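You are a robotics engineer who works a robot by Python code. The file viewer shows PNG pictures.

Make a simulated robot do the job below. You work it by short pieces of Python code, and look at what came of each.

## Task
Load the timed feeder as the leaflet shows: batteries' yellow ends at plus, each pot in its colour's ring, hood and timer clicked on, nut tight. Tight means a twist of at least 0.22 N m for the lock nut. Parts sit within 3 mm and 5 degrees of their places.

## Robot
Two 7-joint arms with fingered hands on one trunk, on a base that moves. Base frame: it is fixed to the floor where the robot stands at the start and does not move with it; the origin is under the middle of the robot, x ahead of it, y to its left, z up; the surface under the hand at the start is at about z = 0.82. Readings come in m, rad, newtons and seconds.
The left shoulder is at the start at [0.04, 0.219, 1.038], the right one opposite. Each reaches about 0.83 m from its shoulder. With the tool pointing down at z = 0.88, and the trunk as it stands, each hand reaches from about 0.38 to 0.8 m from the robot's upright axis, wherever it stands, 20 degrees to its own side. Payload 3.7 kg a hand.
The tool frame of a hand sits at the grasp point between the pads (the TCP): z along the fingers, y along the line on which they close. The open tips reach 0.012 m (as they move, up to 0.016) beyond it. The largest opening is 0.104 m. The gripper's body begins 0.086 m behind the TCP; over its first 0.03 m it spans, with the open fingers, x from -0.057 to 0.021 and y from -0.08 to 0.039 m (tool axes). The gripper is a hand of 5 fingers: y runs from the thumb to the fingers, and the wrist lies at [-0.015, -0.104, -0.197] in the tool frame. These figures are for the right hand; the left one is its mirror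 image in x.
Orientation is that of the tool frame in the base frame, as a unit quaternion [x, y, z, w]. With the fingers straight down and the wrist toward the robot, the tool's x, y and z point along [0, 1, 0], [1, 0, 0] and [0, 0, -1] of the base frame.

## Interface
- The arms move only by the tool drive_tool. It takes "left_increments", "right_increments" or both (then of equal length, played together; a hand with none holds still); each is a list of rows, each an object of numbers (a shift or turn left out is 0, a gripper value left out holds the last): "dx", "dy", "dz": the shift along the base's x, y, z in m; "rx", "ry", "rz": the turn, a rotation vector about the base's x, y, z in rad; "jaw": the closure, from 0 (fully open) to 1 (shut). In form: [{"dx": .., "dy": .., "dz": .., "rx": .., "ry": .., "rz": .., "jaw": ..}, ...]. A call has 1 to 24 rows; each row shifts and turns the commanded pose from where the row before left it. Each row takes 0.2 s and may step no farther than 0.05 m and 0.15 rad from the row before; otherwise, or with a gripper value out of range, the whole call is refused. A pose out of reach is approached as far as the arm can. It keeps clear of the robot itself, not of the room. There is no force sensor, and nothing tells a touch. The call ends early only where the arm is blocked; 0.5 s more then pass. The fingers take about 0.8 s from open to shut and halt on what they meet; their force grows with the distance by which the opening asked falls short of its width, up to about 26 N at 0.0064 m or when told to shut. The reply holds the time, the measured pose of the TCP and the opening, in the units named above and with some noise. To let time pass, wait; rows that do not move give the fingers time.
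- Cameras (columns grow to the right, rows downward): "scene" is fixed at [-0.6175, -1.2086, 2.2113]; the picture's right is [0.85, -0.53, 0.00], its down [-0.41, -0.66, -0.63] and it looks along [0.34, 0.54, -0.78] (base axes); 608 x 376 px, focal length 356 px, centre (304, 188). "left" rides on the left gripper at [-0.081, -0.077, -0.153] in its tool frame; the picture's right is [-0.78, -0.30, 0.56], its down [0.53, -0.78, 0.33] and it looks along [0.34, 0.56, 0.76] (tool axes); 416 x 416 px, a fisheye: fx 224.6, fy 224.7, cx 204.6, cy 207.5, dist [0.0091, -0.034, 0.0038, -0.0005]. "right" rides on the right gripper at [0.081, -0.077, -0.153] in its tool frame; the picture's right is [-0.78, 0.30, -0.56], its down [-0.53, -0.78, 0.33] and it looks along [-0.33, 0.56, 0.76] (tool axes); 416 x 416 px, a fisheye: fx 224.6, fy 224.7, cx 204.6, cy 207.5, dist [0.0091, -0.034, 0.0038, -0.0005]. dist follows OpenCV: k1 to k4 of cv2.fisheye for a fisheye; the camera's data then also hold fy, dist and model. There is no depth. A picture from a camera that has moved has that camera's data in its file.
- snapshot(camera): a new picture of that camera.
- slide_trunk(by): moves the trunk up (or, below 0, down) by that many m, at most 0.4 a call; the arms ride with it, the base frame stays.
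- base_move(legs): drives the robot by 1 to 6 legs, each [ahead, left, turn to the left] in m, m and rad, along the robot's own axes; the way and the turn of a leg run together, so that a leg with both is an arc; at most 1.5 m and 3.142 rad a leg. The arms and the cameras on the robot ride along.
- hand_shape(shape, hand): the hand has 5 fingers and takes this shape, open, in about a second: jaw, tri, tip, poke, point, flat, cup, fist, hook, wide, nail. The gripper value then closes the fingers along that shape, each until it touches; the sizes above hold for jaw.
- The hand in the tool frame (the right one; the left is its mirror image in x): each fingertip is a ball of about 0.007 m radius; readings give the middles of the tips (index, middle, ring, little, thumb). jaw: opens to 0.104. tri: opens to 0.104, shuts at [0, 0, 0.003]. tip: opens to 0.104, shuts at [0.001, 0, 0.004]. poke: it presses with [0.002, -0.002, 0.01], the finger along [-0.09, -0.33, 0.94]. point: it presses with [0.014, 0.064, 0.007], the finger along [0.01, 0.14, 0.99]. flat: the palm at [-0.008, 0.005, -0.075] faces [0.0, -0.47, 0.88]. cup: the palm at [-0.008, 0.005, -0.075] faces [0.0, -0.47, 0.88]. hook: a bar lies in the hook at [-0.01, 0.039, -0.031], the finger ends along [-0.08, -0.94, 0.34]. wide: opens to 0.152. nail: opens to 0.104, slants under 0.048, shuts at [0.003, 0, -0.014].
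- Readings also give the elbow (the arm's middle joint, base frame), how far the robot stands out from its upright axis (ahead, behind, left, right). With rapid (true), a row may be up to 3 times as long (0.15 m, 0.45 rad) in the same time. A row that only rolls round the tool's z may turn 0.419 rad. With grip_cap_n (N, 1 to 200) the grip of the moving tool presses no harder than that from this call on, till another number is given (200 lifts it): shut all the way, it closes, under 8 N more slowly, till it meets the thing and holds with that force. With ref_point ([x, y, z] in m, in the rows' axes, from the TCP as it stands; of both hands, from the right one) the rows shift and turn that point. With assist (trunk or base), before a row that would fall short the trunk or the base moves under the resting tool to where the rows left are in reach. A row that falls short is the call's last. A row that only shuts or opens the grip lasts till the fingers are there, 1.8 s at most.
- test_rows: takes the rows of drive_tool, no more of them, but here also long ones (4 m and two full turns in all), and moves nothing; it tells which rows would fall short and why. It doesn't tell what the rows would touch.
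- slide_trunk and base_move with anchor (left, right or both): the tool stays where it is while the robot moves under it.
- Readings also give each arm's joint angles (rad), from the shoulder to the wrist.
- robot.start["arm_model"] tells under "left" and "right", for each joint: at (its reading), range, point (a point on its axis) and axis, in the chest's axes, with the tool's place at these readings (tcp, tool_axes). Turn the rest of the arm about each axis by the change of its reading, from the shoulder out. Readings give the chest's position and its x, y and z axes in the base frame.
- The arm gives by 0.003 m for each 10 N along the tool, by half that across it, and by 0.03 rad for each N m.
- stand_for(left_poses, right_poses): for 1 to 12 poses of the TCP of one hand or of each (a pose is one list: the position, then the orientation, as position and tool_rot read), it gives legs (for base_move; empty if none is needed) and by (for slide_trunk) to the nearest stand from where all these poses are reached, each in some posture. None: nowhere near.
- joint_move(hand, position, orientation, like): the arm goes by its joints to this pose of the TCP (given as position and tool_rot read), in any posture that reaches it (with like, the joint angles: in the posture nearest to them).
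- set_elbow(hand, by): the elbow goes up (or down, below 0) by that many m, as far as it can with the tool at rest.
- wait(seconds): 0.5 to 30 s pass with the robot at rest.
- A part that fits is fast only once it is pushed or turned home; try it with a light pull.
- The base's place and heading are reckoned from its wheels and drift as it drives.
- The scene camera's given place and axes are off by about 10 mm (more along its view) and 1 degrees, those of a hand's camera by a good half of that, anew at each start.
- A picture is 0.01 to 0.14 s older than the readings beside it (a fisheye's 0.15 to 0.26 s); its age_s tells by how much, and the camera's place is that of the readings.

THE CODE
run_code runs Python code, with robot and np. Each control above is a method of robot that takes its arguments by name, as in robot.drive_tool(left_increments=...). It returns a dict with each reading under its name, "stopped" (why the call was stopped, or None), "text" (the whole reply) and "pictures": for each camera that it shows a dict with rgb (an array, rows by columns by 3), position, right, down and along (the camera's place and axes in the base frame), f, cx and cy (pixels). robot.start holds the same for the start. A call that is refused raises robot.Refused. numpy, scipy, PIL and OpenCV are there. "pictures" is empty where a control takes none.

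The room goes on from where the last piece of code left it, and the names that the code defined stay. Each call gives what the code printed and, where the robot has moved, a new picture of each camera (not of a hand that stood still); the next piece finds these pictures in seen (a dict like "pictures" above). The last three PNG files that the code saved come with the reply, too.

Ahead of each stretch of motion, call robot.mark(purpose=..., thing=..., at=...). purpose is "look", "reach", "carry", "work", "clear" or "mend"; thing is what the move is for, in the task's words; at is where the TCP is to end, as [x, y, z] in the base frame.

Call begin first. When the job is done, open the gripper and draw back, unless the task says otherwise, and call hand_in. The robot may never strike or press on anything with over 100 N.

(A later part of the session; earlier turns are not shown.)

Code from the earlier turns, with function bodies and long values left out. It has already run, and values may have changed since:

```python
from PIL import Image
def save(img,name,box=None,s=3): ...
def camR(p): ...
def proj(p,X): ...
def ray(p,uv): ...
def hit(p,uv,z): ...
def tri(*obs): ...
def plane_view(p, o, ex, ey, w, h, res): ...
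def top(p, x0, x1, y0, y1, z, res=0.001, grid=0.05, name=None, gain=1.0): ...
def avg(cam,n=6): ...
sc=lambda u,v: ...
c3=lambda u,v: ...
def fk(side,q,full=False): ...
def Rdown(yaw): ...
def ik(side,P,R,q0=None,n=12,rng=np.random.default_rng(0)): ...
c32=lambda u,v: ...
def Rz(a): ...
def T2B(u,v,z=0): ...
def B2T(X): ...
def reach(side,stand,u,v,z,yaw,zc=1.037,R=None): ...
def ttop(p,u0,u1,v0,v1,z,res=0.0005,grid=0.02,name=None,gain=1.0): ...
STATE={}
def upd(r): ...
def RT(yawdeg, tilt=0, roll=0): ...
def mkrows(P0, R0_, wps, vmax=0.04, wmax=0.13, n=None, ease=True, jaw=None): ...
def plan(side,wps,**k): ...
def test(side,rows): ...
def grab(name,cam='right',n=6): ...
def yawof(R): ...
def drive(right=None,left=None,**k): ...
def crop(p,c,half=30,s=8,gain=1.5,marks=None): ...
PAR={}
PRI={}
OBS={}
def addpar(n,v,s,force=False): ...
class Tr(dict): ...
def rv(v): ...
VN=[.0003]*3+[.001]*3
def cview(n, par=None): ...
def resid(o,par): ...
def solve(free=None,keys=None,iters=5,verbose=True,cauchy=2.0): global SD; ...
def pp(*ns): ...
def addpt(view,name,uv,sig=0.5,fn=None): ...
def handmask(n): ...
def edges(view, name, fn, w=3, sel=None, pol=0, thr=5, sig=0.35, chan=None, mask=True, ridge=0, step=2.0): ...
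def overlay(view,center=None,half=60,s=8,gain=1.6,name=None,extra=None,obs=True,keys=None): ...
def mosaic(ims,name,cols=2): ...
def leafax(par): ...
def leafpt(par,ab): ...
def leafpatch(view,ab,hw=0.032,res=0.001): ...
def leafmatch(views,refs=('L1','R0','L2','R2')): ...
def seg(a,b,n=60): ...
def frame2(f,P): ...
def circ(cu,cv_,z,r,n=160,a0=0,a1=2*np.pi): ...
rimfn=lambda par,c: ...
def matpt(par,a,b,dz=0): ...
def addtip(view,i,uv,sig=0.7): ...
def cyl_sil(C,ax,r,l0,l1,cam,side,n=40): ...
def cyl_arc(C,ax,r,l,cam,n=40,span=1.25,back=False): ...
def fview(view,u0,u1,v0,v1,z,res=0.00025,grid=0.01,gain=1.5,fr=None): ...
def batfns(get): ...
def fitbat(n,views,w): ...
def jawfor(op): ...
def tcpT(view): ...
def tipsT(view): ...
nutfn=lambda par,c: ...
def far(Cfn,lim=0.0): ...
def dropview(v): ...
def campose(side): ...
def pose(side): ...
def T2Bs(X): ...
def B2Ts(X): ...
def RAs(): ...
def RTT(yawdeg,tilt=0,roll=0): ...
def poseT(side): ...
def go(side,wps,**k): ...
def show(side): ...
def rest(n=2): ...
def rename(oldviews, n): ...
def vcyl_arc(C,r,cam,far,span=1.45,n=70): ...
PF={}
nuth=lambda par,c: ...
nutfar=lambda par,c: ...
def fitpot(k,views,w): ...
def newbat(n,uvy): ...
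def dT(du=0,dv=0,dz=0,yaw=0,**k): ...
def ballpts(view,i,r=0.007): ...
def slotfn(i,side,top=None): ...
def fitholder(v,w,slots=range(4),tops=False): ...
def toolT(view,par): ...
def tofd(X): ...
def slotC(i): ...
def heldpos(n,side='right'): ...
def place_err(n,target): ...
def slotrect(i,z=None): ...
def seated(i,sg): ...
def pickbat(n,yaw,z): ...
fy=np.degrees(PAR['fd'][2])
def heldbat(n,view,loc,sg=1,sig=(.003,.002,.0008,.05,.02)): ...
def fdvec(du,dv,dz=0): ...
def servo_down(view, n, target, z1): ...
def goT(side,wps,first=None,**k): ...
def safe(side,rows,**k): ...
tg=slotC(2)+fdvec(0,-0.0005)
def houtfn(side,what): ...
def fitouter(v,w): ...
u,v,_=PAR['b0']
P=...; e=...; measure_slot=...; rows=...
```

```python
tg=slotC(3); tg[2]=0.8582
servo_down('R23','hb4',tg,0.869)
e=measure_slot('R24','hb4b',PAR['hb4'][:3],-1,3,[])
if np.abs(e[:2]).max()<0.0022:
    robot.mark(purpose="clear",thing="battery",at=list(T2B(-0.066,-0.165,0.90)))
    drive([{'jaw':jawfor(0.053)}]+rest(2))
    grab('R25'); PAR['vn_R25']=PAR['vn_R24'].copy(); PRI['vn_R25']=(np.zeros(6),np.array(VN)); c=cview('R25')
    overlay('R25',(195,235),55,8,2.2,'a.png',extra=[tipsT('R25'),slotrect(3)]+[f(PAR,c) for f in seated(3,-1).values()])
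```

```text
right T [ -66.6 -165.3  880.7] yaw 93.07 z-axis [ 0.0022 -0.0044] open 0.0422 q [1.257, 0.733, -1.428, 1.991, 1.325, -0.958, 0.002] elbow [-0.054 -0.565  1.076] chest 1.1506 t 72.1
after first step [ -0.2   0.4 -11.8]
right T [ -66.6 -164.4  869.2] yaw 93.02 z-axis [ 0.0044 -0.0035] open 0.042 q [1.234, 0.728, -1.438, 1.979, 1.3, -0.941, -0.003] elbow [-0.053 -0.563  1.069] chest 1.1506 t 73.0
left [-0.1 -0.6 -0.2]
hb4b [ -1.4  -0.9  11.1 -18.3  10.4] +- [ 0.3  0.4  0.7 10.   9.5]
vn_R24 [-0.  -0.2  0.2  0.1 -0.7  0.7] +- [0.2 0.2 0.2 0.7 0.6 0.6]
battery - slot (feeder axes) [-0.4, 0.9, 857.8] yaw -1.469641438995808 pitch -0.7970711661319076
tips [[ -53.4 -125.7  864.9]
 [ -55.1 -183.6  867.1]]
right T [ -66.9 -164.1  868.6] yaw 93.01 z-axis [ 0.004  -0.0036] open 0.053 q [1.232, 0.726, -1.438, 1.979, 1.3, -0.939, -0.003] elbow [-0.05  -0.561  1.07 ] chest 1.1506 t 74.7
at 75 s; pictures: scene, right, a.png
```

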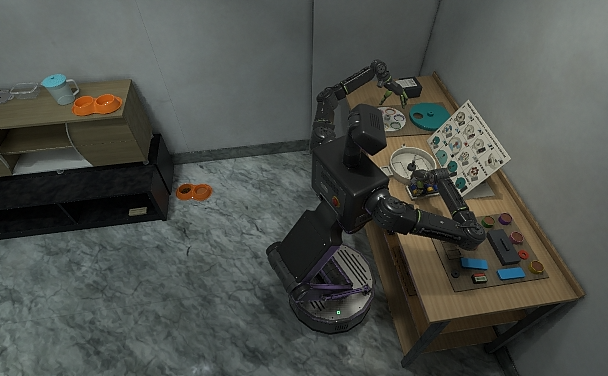

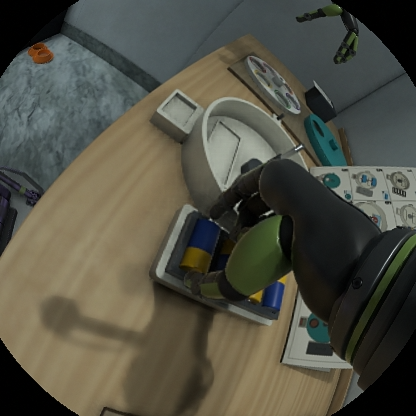

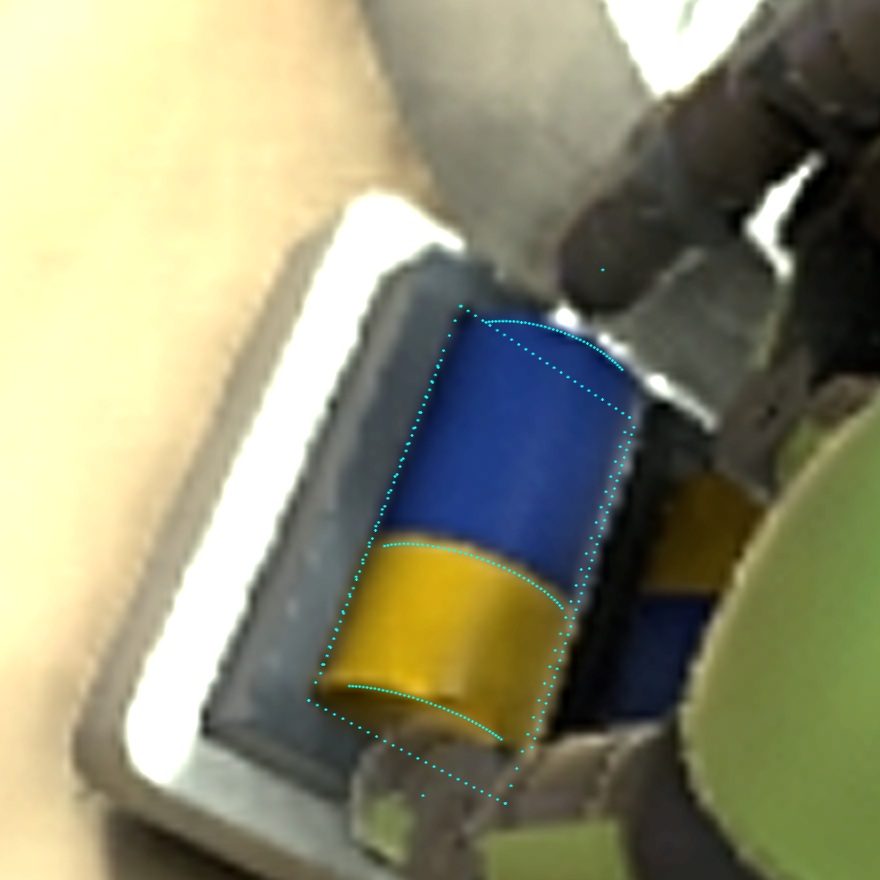

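```python
def boxpts(f,hu,hv,z,n=30):
    P=[(a*hu,b*hv,z) for a,b in((1,1),(1,-1),(-1,-1),(-1,1),(1,1))]
    return frame2(f,np.concatenate([seg(P[k],P[k+1],n) for k in range(4)]))
addpar('hood',[0.205,-0.521,0.0],[.02,.02,.1]); addpar('hdim',[0.037,0.078,0.858,0.829],[.005,.005,.01,.005]); addpar('rib',[0.004,0.03,0.870],[.003,.01,.01])
ims=[]
for v in ('R1','R6','R8','R18'):
    d=PAR['hdim']; r_=PAR['rib']
    ims.append(overlay(v,(0.205,-0.521,0.85),55,6,2.4,extra=[boxpts(PAR['hood'],d[0],d[1],d[2]),boxpts(PAR['hood'],d[0],d[1],d[3]),boxpts(PAR['hood'],r_[0],r_[1],r_[2],15)],obs=False))
mosaic(ims,'a.png',2)
```

```text
at 75 s; pictures: a.png
```

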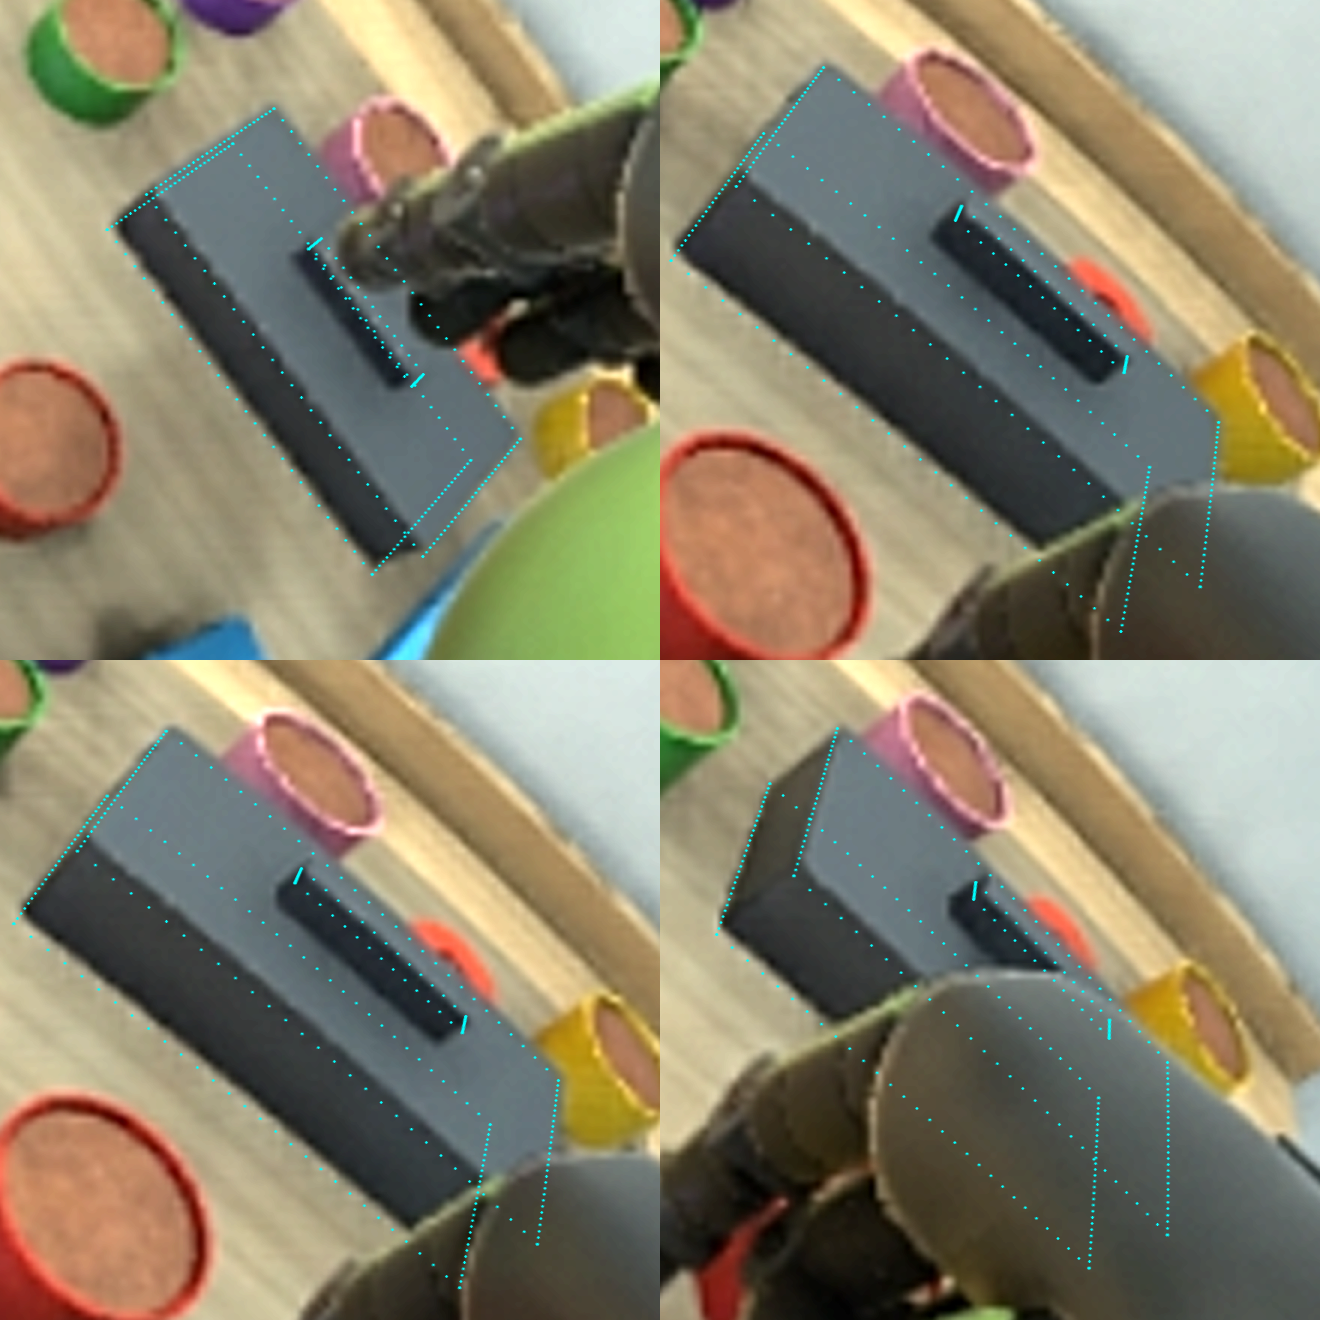

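```python
SID=np.array([(1,0,0),(-1,0,0),(0,1,0),(0,-1,0)],float)
def boxfns(get,fr=0.85,n=70):
    # get(par)-> top centre, R (columns: box axes, z up), hu, hv, height
    F={}
    for s in range(4):
        for lev in 'tb':
            def f(par,c,s=s,lev=lev):
                C,R,hu,hv,h=get(par); nn=SID[s]; mid=nn*[hu,hv,0]-[0,0,h*(lev=='b')]; t=np.array([abs(nn[1])*hu,abs(nn[0])*hv,0])*fr
                return C+seg(mid-t,mid+t,n)@R.T
            F[lev+str(s)]=f
    for k,(a,b) in enumerate(((1,1),(1,-1),(-1,-1),(-1,1))):
        def f(par,c,a=a,b=b):
            C,R,hu,hv,h=get(par); return C+seg([a*hu,b*hv,-0.15*h],[a*hu,b*hv,-0.85*h],25)@R.T
        F['v%d'%k]=f
    return F
def boxvis(get,view):
    C,R,hu,hv,h=get(PAR); d=(cview(view)['position']-C)@R
    vis=[d[0]>hu+0.01,d[0]<-hu-0.01,d[1]>hv+0.01,d[1]<-hv-0.01]
    amb=[abs(d[0]-hu)<0.035,abs(d[0]+hu)<0.035,abs(d[1]-hv)<0.035,abs(d[1]+hv)<0.035]
    ks=['t%d'%s for s in range(4) if not(vis[s] and amb[s])]+['b%d'%s for s in range(4) if vis[s] and not amb[s]]
    for k,(a,b) in enumerate(((0,2),(0,3),(1,3),(1,2))):
        if vis[a]!=vis[b] and not(amb[a] or amb[b]): ks.append('v%d'%k)
    return ks
def fitbox(name,get,view,w,thr=4,skip=(),only=None,fr=0.85,**k):
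    F=boxfns(get,fr)
    for e in boxvis(get,view):
        if e in skip or (only and e not in only): OBS.pop((view,name+e),None); continue
        edges(view,name+e,F[e],w=w,thr=thr,step=2,**k)
def boxdraw(get): return [f(PAR,None)[::2] for k,f in boxfns(get,1.0,40).items()]
hoodget=lambda par:(np.array([par['hood'][0],par['hood'][1],par['hdim'][2]]),rv([0,0,par['hood'][2]]),par['hdim'][0],par['hdim'][1],par['hdim'][2]-par['hdim'][3])
ribget=lambda par:(np.array([par['hood'][0],par['hood'][1],par['rib'][2]]),rv([0,0,par['hood'][2]]),par['rib'][0],par['rib'][1],par['rib'][2]-par['hdim'][2])
PAR['hood'][0]=0.2055; PAR['hdim'][:]=[0.035,0.077,0.860,0.831]; PAR['rib'][2]=0.872
HV=['R1','R2','R6','R7','R8','R18','R3b','R4']
for w in (3,2,1.5):
    for v in HV:
        fitbox('hood',hoodget,v,w,skip=['t0'] if v!='R1' else []); 
        if v in('R1','R6','R7','R8'): fitbox('rib',ribget,v,min(w,2),only=['t1','b1','v2','v3','v1'])
    solve(free=lambda n:n in('hood','hdim','rib','vn_R7','vn_R8'),verbose=False)
pp('hood','hdim','rib')
mosaic([overlay(v,(0.205,-0.521,0.85),55,6,2.4) for v in ('R1','R6','R2','R18')],'a.png',2)
```

```text
hood [ 204.4 -519.9   -5.3] +- [0.3 0.1 1.4]
hdim [ 36.   78.1 861.4 831. ] +- [0.3 0.1 0.2 0.2]
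rib [  4.8  29.  874.4] +- [0.3 0.2 0.2]
at 75 s; pictures: a.png
```

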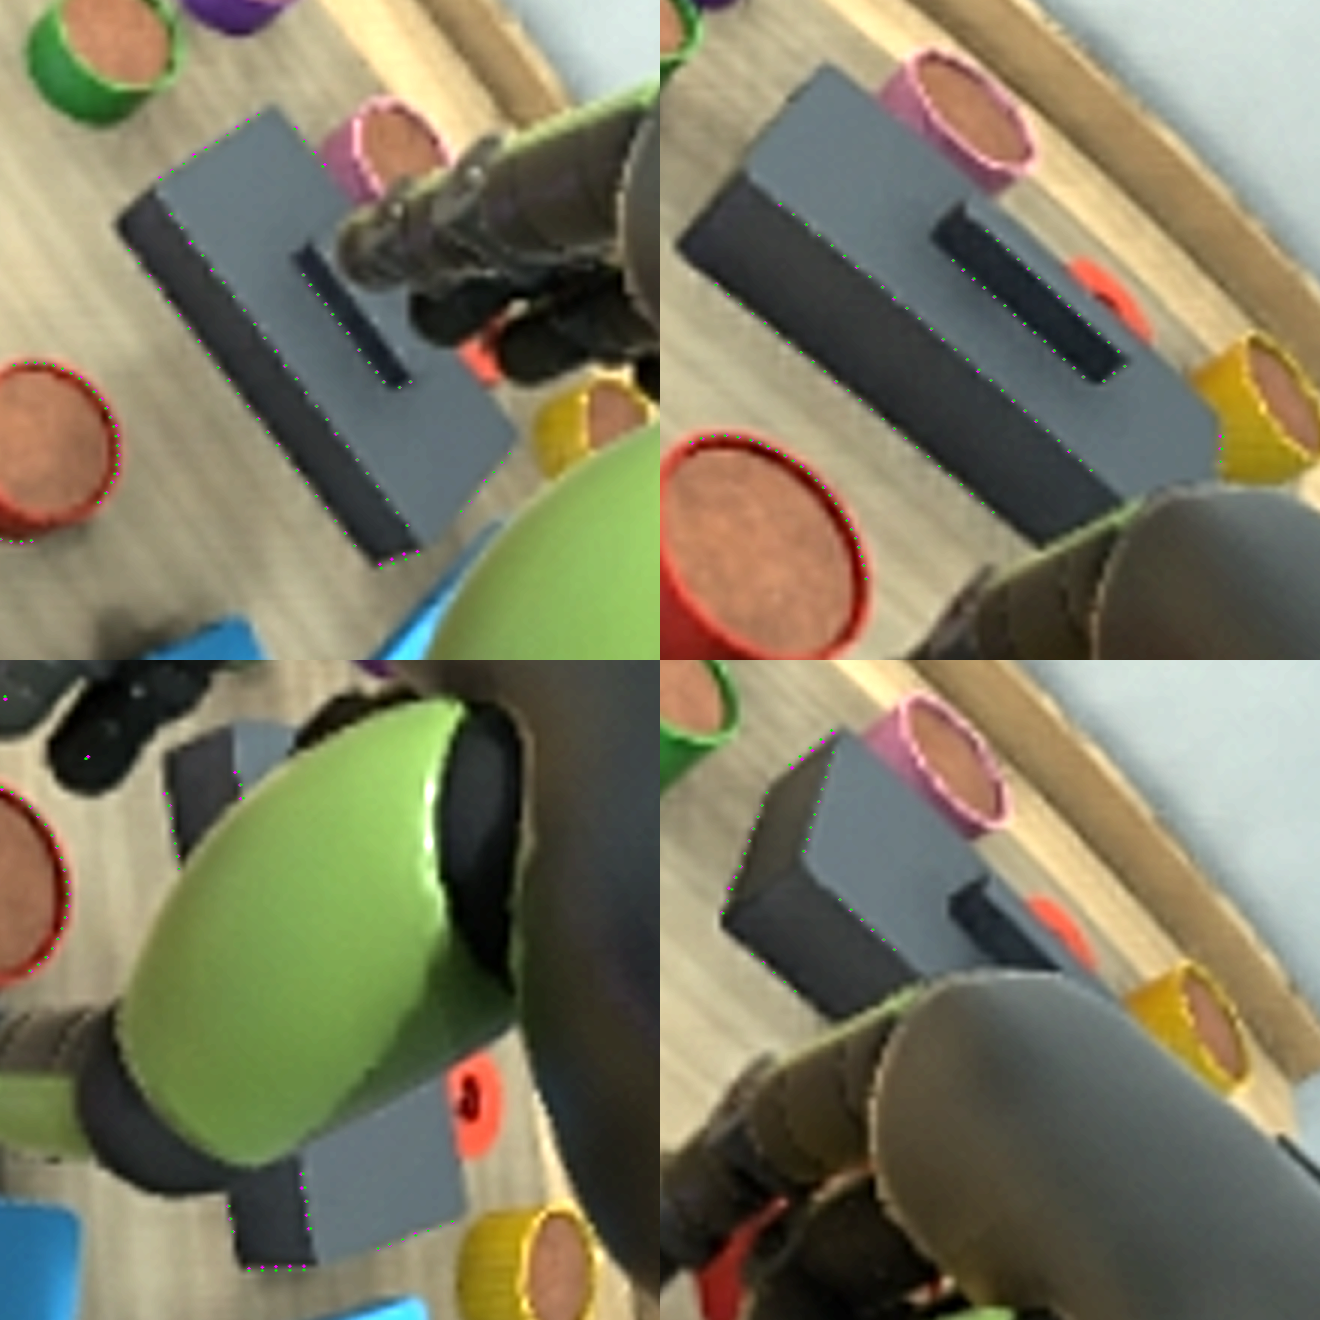

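```python
P,R=poseT('right'); u,v,_=PAR['hood']
robot.mark(purpose="reach",thing="hood",at=list(T2B(u,v,0.873)))
rows=goT('right',[(P[0],P[1]-0.004,0.895,90),(0.06,-0.34,0.925,48),(u-0.01,v+0.01,0.925,4),(u,v,0.915,-0.3)],first=(0,0,0.006))
safe('right',rows)
r=robot.hand_shape(shape='tri',hand='right'); upd(r)
grab('R26')
for w in (3,2,1.5):
    fitbox('hood',hoodget,'R26',w); 
    for k in ('green','purple','pink'): fitpot(k,['R26','R1'],w+1)
    solve(free=lambda n:n in('hood','hdim','rib','vn_R26','pot_green','pot_purple','pot_pink'),verbose=False)
pp('hood','hdim','rib','vn_R26','pot_green','pot_purple','pot_pink')
overlay('R26',None,gain=1.7,name='a.png',extra=boxdraw(ribget))
```

```text
right T [ 203.8 -519.1  914.7] yaw 0.03 z-axis [ 0.0006 -0.0056] open 0.053 q [1.318, 1.293, -1.356, 1.621, 1.031, -1.073, 0.833] elbow [-0.139 -0.712  1.122] chest 1.1448 t 79.3
hood [ 204.6 -519.8   -5.7] +- [0.2 0.1 1.1]
hdim [ 36.2  78.2 861.4 831. ] +- [0.1 0.1 0.1 0.1]
rib [  4.9  29.2 874.4] +- [0.2 0.2 0.2]
vn_R26 [ 0.7 -0.3 -1.   1.3  0.5 -0. ] +- [0.2 0.2 0.2 0.8 0.8 0.8]
pot_green [ 203.1 -389.9] +- [0.2 0.2]
pot_purple [ 288.6 -387.1] +- [0.2 0.2]
pot_pink [ 284.2 -487.9] +- [0.2 0.2]
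at 80 s; pictures: scene, right, a.png
```

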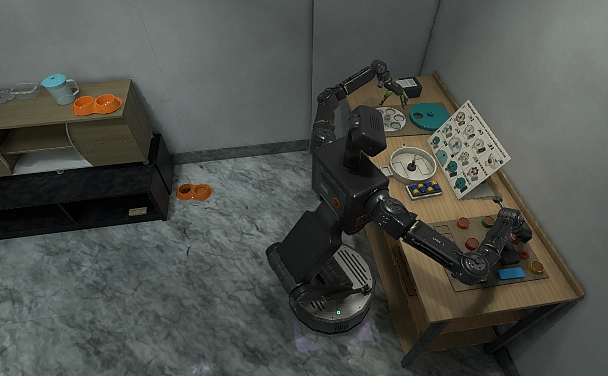

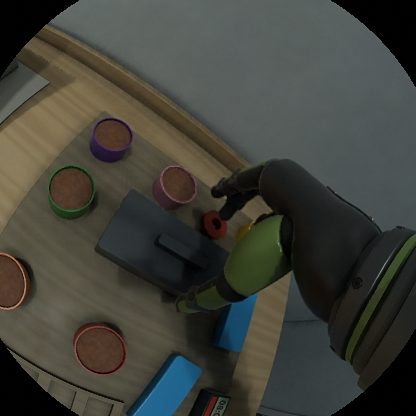

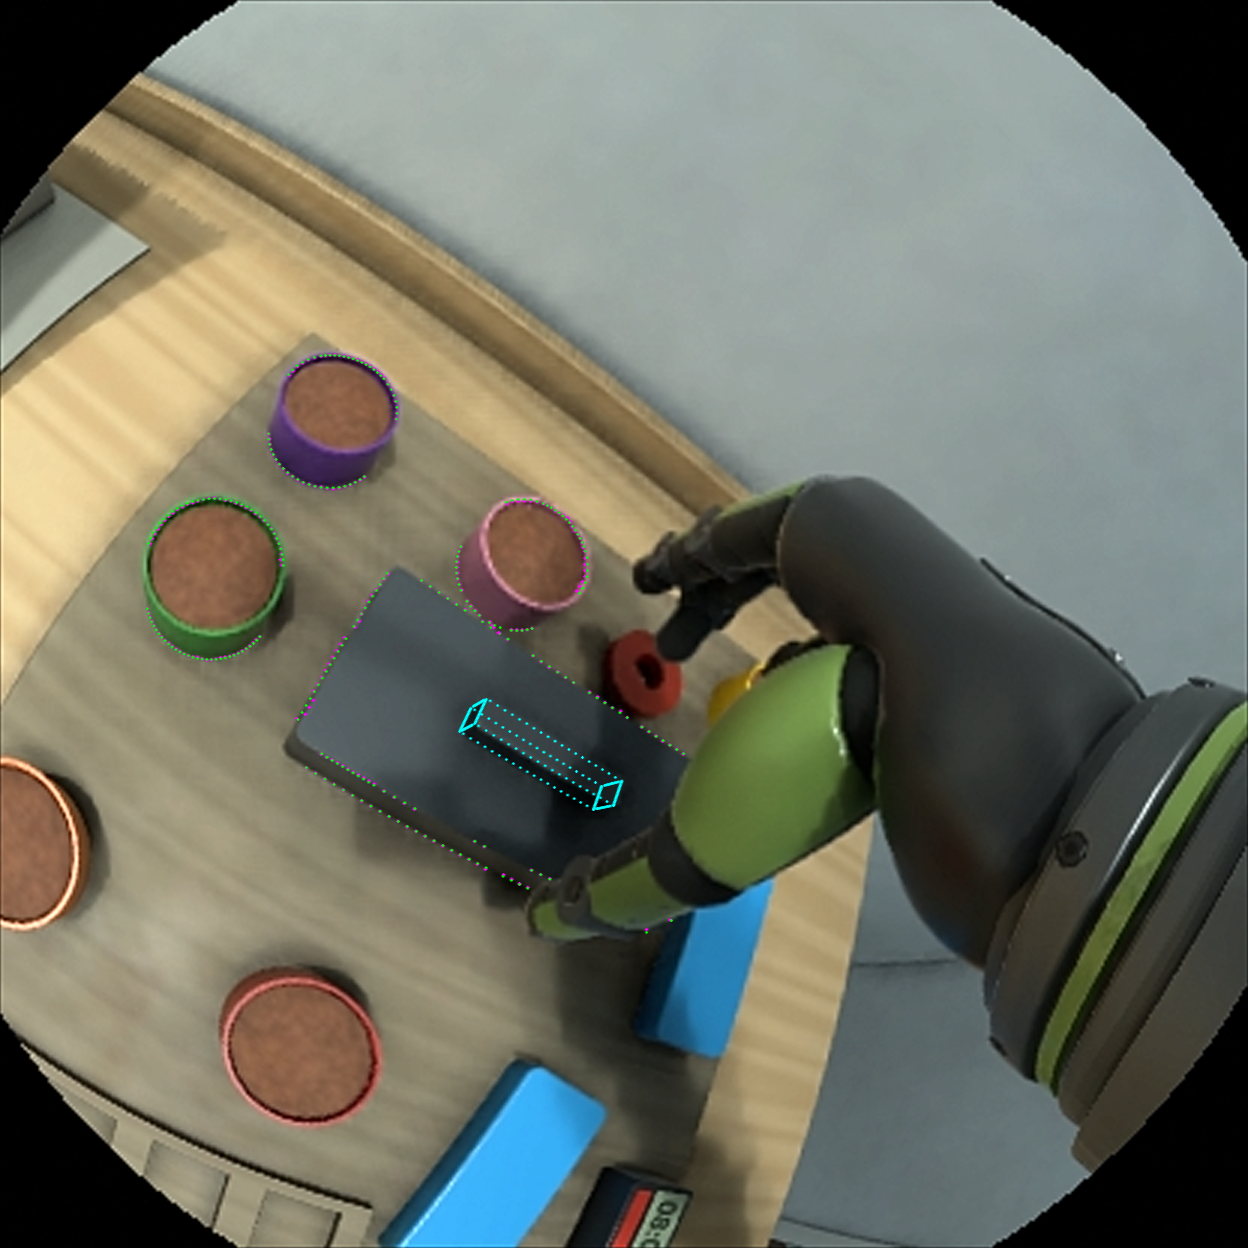

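```python
u,v,yw=PAR['hood']
rows=goT('right',[(u+0.0005,v,0.890,-0.3),(u+0.0005,v,0.8728,-0.3)],vmax=0.012,jaw=jawfor(0.024))
drive(rows+rest(2)); print(STATE['right_fingertips'])
P,R=poseT('right'); e=np.array([u+0.0005,v,0.8725])-P; print(e*1000)
pre=[dT(*e)] if np.abs(e).max()>0.002 else []
drive(pre+[{'jaw':1.0}]+rest(2),grip_cap_n=22); print(STATE['right_fingertips'])
grab('R27')
overlay('R27',(190,240),100,5,2.6,'a.png',extra=boxdraw(ribget)+boxdraw(hoodget)+[tipsT('R27')])
```

```text
right T [ 206.7 -521.4  871.3] yaw -0.51 z-axis [0.0008 0.0033] open 0.0205 q [1.23, 1.276, -1.379, 1.585, 0.981, -0.97, 0.888] elbow [-0.137 -0.707  1.11 ] chest 1.1448 t 82.3
[[0.0086, 0.0187, 0.004], [-0.0087, 0.018, 0.0037], [-0.0248, -0.0076, -0.0568], [-0.0356, -0.0078, -0.0621], [-0.0004, -0.0175, 0.003]]
[-1.63215093  1.51499344  1.11653849]
right T [ 206.7 -521.4  871.3] yaw -0.51 z-axis [0.0007 0.0033] open 0.0 q [1.23, 1.276, -1.379, 1.585, 0.981, -0.97, 0.888] elbow [-0.137 -0.707  1.11 ] chest 1.1448 t 84.4
[[0.0093, 0.0023, 0.0031], [-0.0079, 0.0011, 0.0034], [-0.0254, -0.0077, -0.06], [-0.0357, -0.0076, -0.0653], [0.0013, -0.0026, 0.0027]]
at 84 s; pictures: scene, right, a.png
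```

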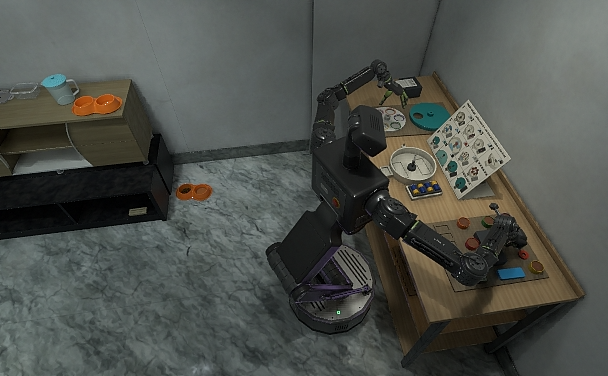

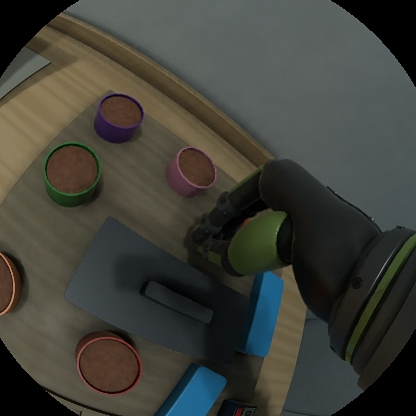

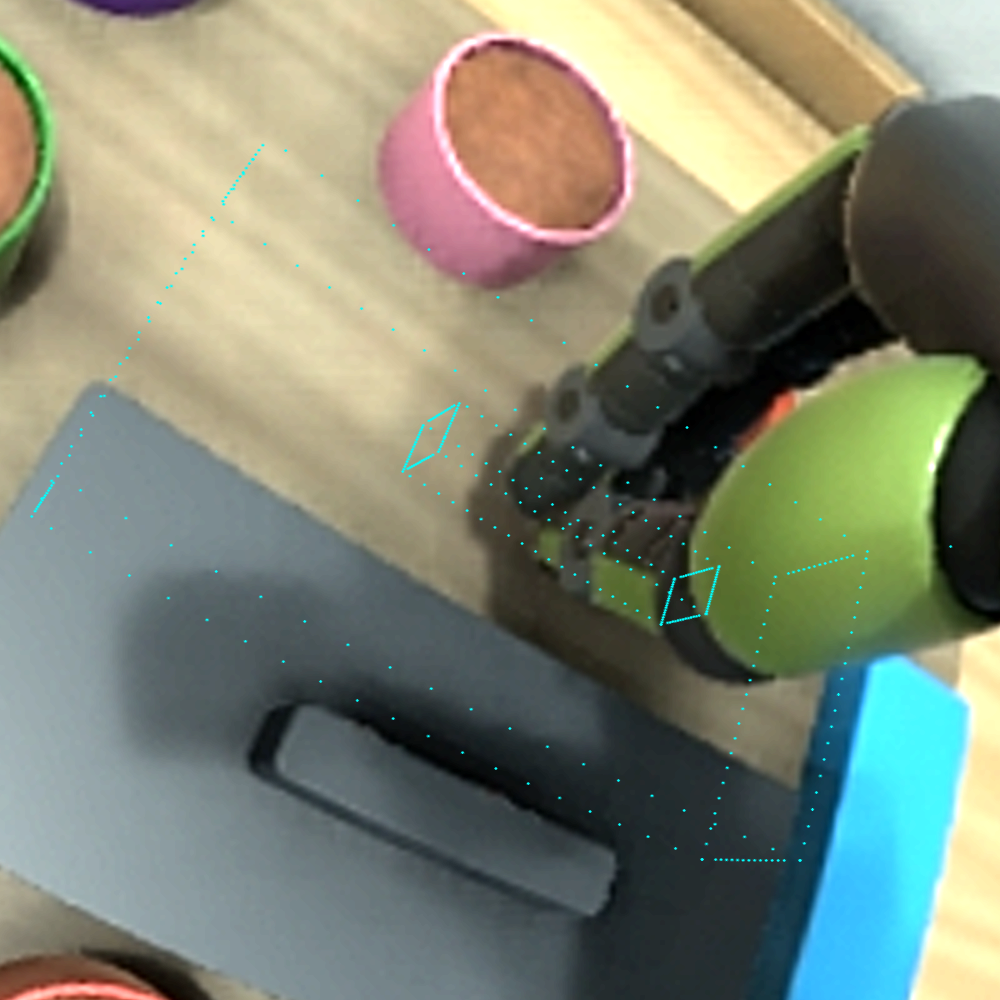

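```python
c=cview('R27')
overlay('R27',None,gain=2.0,name='a.png',extra=[f(PAR,c) for k in('red','orange','green','pink') for f in PF[k].values()])
Image.fromarray(fview('R27',0.0,0.33,-0.68,-0.34,0.8614,0.0004,0.02,2.4,fr=[0,0,0])).save('b.png')
S=avg('scene',10); save(np.clip(S['rgb']*2.0,0,255).astype(np.uint8),'c.png',(425,205,555,295),9)
```

```text
at 84 s; pictures: a.png, b.png, c.png
```

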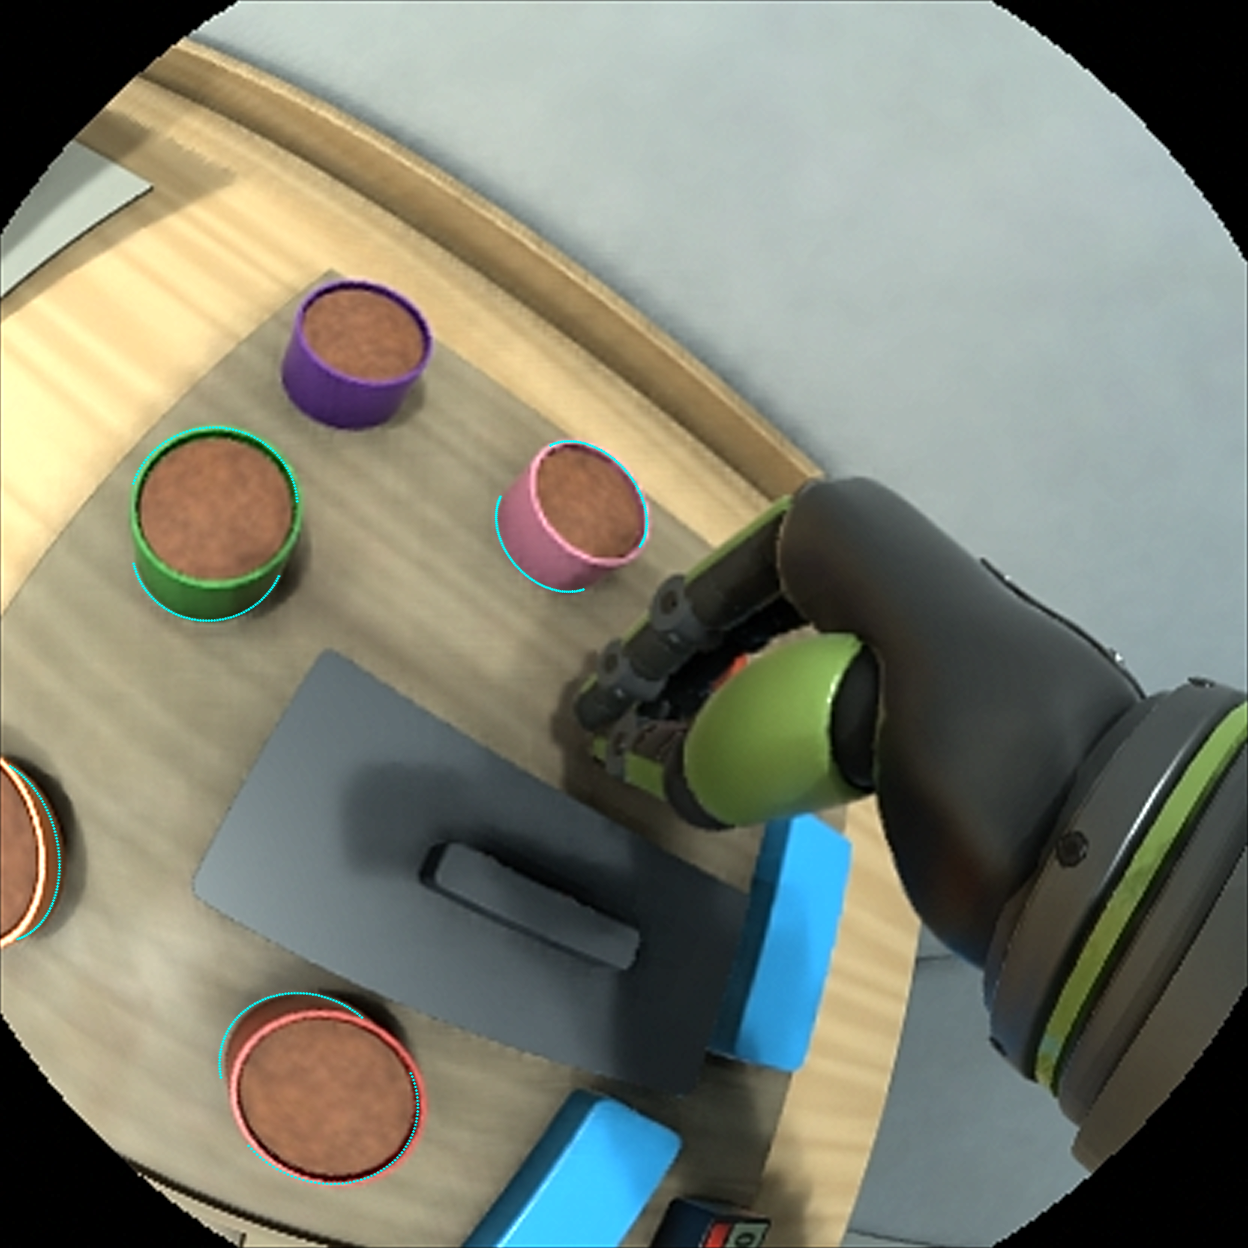

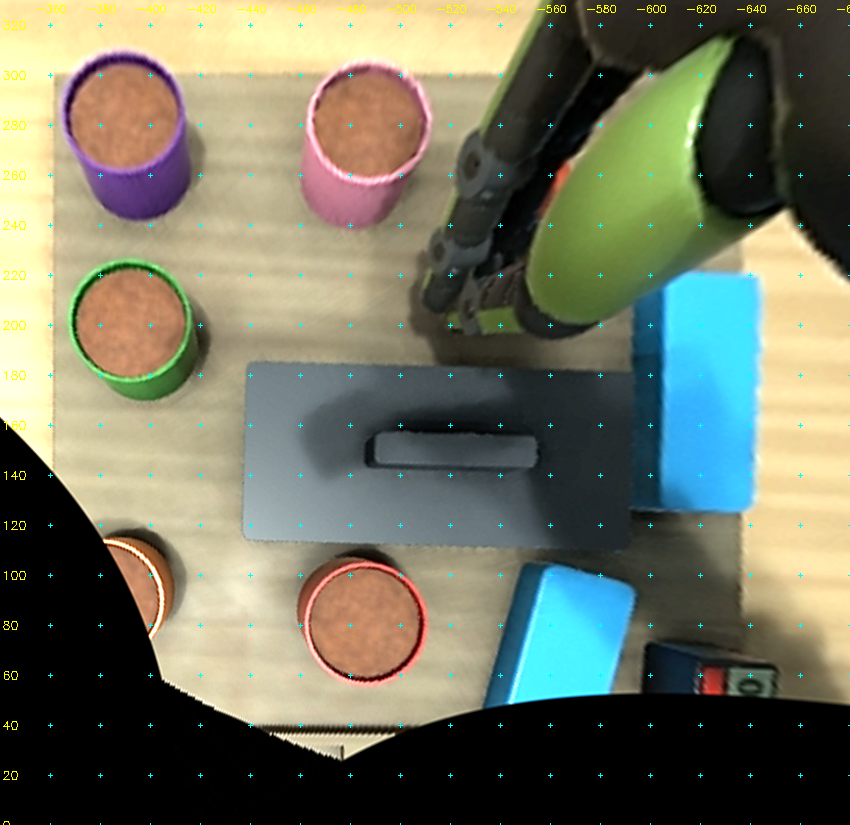

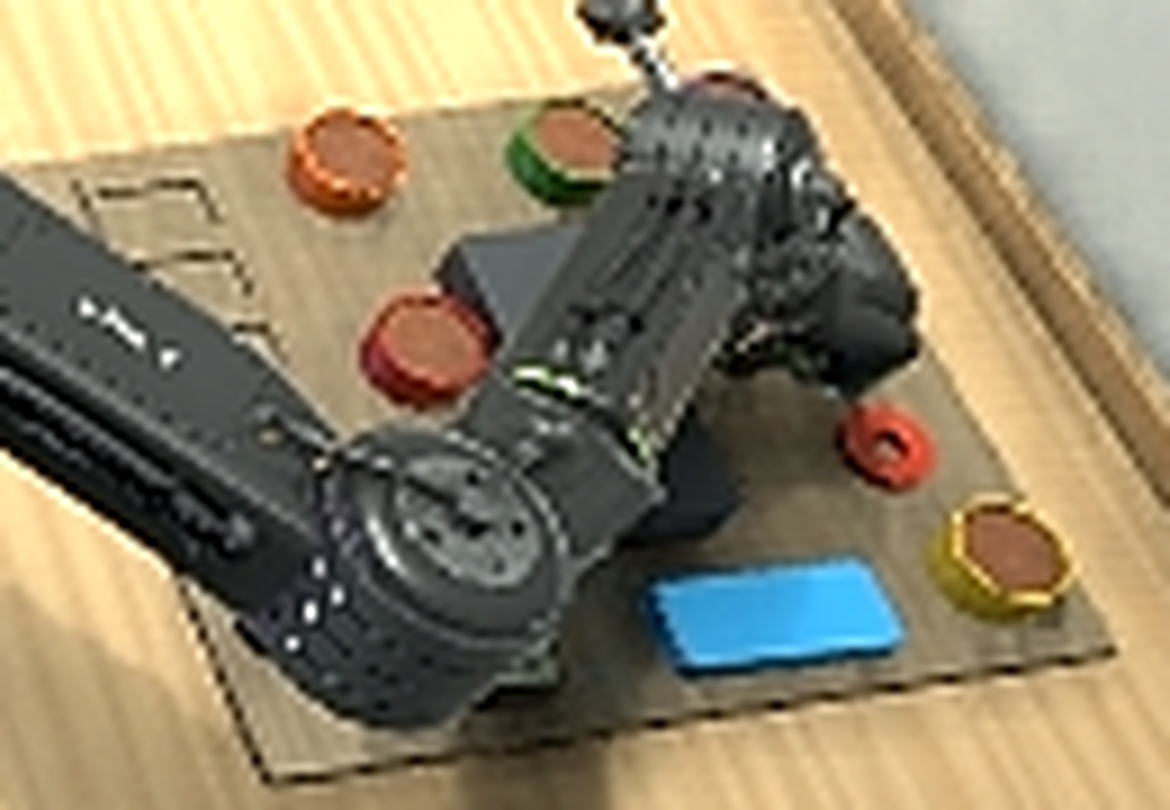

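```python
def freeze(prefix):
    for k in [k for k in OBS if any(k[1].startswith(p) for p in prefix)]: OBS.pop(k)
addpar('hood2',[0.148,-0.516,np.radians(-1.2)],[.02,.02,.1])
hoodget2=lambda par:(np.array([par['hood2'][0],par['hood2'][1],par['hdim'][2]]),rv([0,0,par['hood2'][2]]),par['hdim'][0],par['hdim'][1],par['hdim'][2]-par['hdim'][3])
ribget2=lambda par:(np.array([par['hood2'][0],par['hood2'][1],par['rib'][2]]),rv([0,0,par['hood2'][2]]),par['rib'][0],par['rib'][1],par['rib'][2]-par['hdim'][2])
for w in (3,2,1.5):
    fitbox('hd2',hoodget2,'R27',w,skip=['t3'])
    for k in ('green','purple','pink'): fitpot(k,['R27'],w)
    solve(free=lambda n:n in('hood2','vn_R27'),verbose=False)
pp('hood2','vn_R27')
overlay('R27',(160,290),110,5,2.6,'b.png',extra=boxdraw(ribget2))
u,v,yw=PAR['hood2']; yw=np.degrees(yw)
robot.mark(purpose="mend",thing="hood",at=list(T2B(u,v,0.871)))
P,R=poseT('right')
rows=goT('right',[(P[0]-0.012,P[1],0.893,-0.5),(u+0.005,v,0.894,yw),(u,v,0.874,yw)],vmax=0.02,jaw=jawfor(0.028))
drive(rows+rest(2)); print(STATE['right_fingertips']); grab('R28')
overlay('R28',(200,250),75,7,3,'a.png',extra=boxdraw(ribget2)+boxdraw(hoodget2)+[tipsT('R28')])
```

```text
hood2 [ 147.8 -515.3  -29.1] +- [0.1 0.1 1.7]
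vn_R27 [ 0.2 -0.4 -1.3  0.8 -1.  -0.3] +- [0.2 0.2 0.1 0.7 0.7 0.7]
right T [ 148.1 -515.2  874.7] yaw -1.40 z-axis [0.0015 0.0019] open 0.0276 q [1.183, 1.401, -1.374, 1.857, 0.89, -1.033, 1.072] elbow [-0.166 -0.733  1.119] chest 1.1448 t 86.3
[[0.0088, 0.0211, 0.0042], [-0.0093, 0.0208, 0.0032], [-0.0254, -0.0081, -0.0549], [-0.0362, -0.0078, -0.0618], [0.0007, -0.0214, 0.0033]]
at 86 s; pictures: scene, right, b.png, a.png
```

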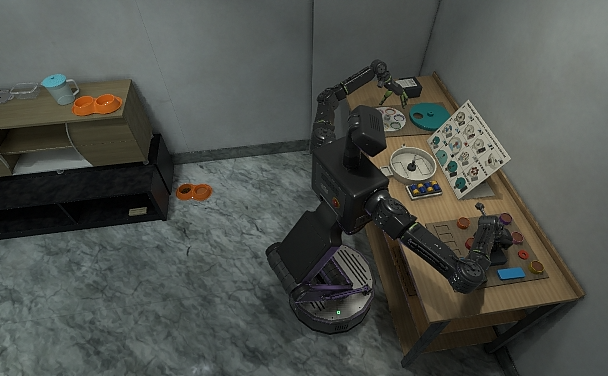

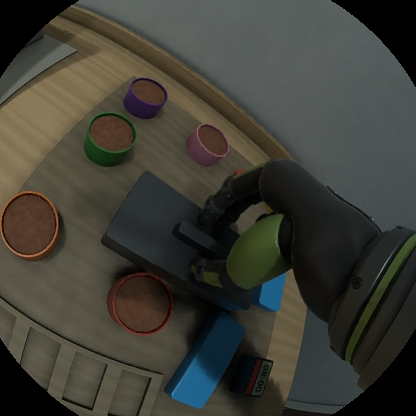

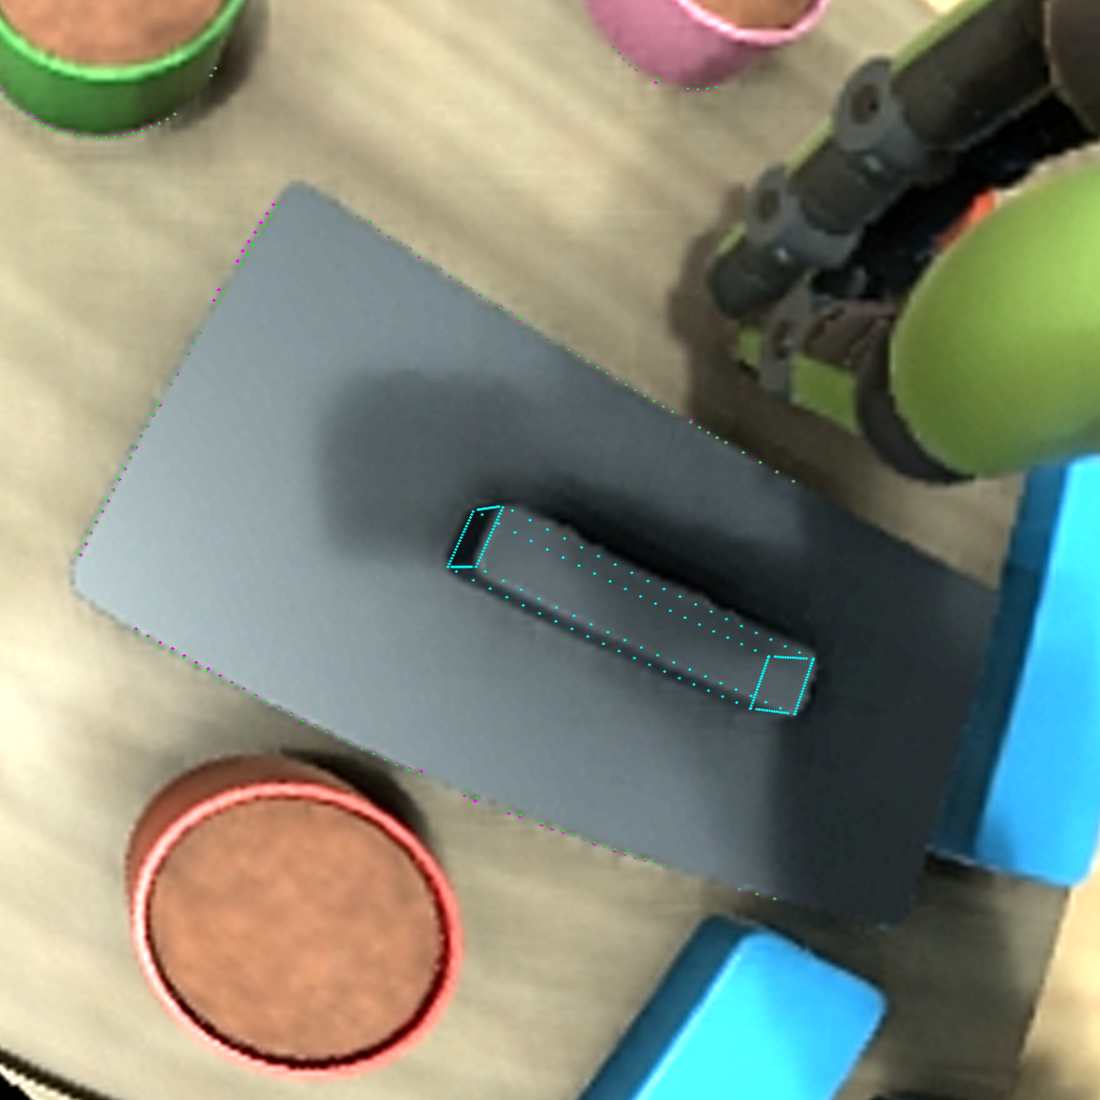

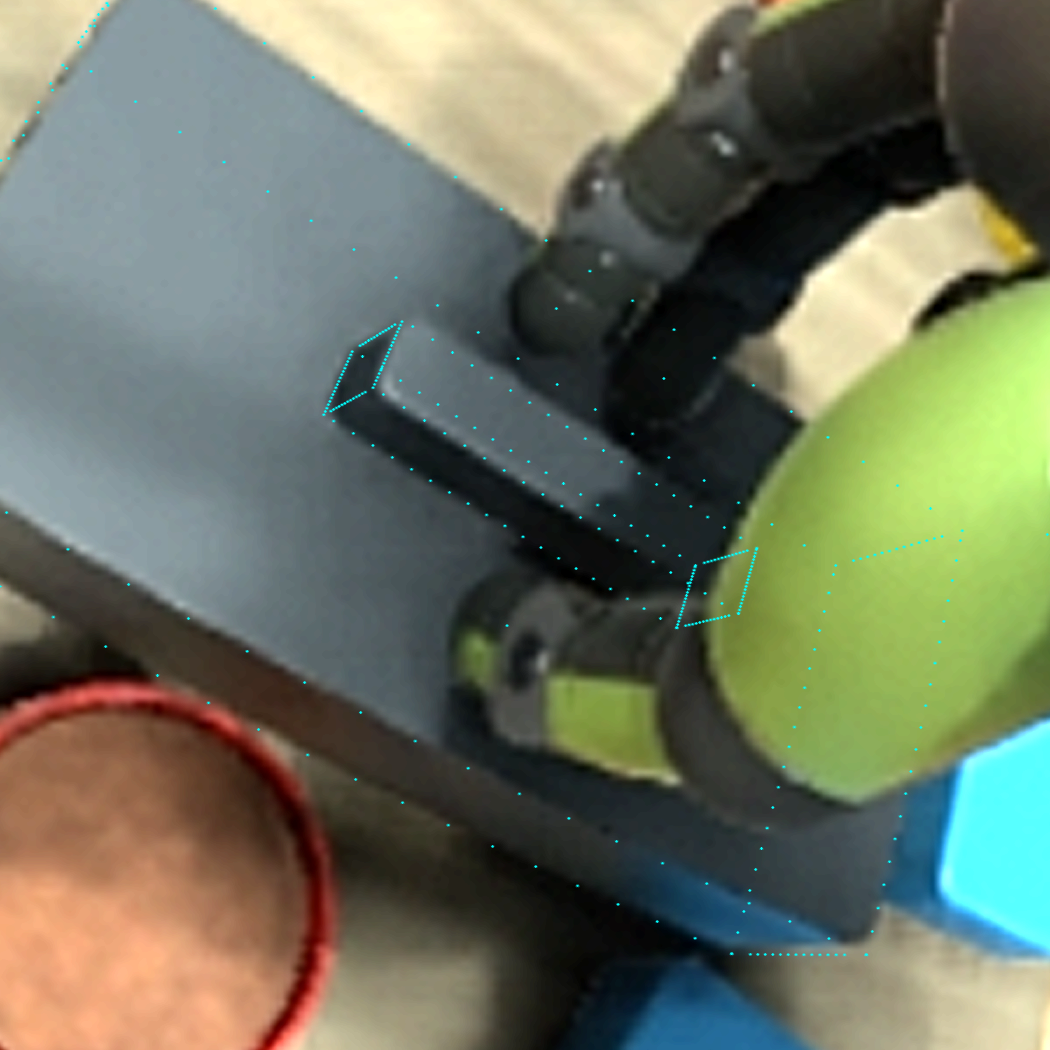

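```python
z0=poseT('right')[0][2]; cmd=0
for k in range(4):
    st=0.004 if k==0 else 0.003
    drive([dT(dz=-st)]+rest(1)); cmd+=st
    z=poseT('right')[0][2]; print('cmd',cmd,'moved',round(z0-z,4),STATE['right_position'][2],np.array(STATE['right_fingertips'])[[0,1,4]].tolist())
    if cmd-(z0-z)>0.0022: break
grab('R29')
overlay('R29',(200,250),75,7,3,'a.png',extra=boxdraw(ribget2)+boxdraw(hoodget2)+[tipsT('R29')])
```

```text
right T [ 147.4 -514.1  872.6] yaw -1.33 z-axis [0.0037 0.0025] open 0.0277 q [1.178, 1.401, -1.375, 1.855, 0.885, -1.025, 1.075] elbow [-0.166 -0.733  1.119] chest 1.1448 t 86.7
cmd 0.004 moved 0.0021 0.874 [[0.0088, 0.0211, 0.0042], [-0.0093, 0.0208, 0.0032], [0.0007, -0.0214, 0.0033]]
right T [ 148.  -513.5  873. ] yaw -1.29 z-axis [0.0027 0.0046] open 0.0261 q [1.178, 1.4, -1.374, 1.848, 0.89, -1.023, 1.07] elbow [-0.166 -0.733  1.119] chest 1.1453 t 87.4
cmd 0.007 moved 0.0016 0.8742 [[0.0088, 0.0211, 0.0042], [-0.0093, 0.0208, 0.0032], [-0.0006, -0.0211, 0.0025]]
at 87 s; pictures: scene, a.png
```

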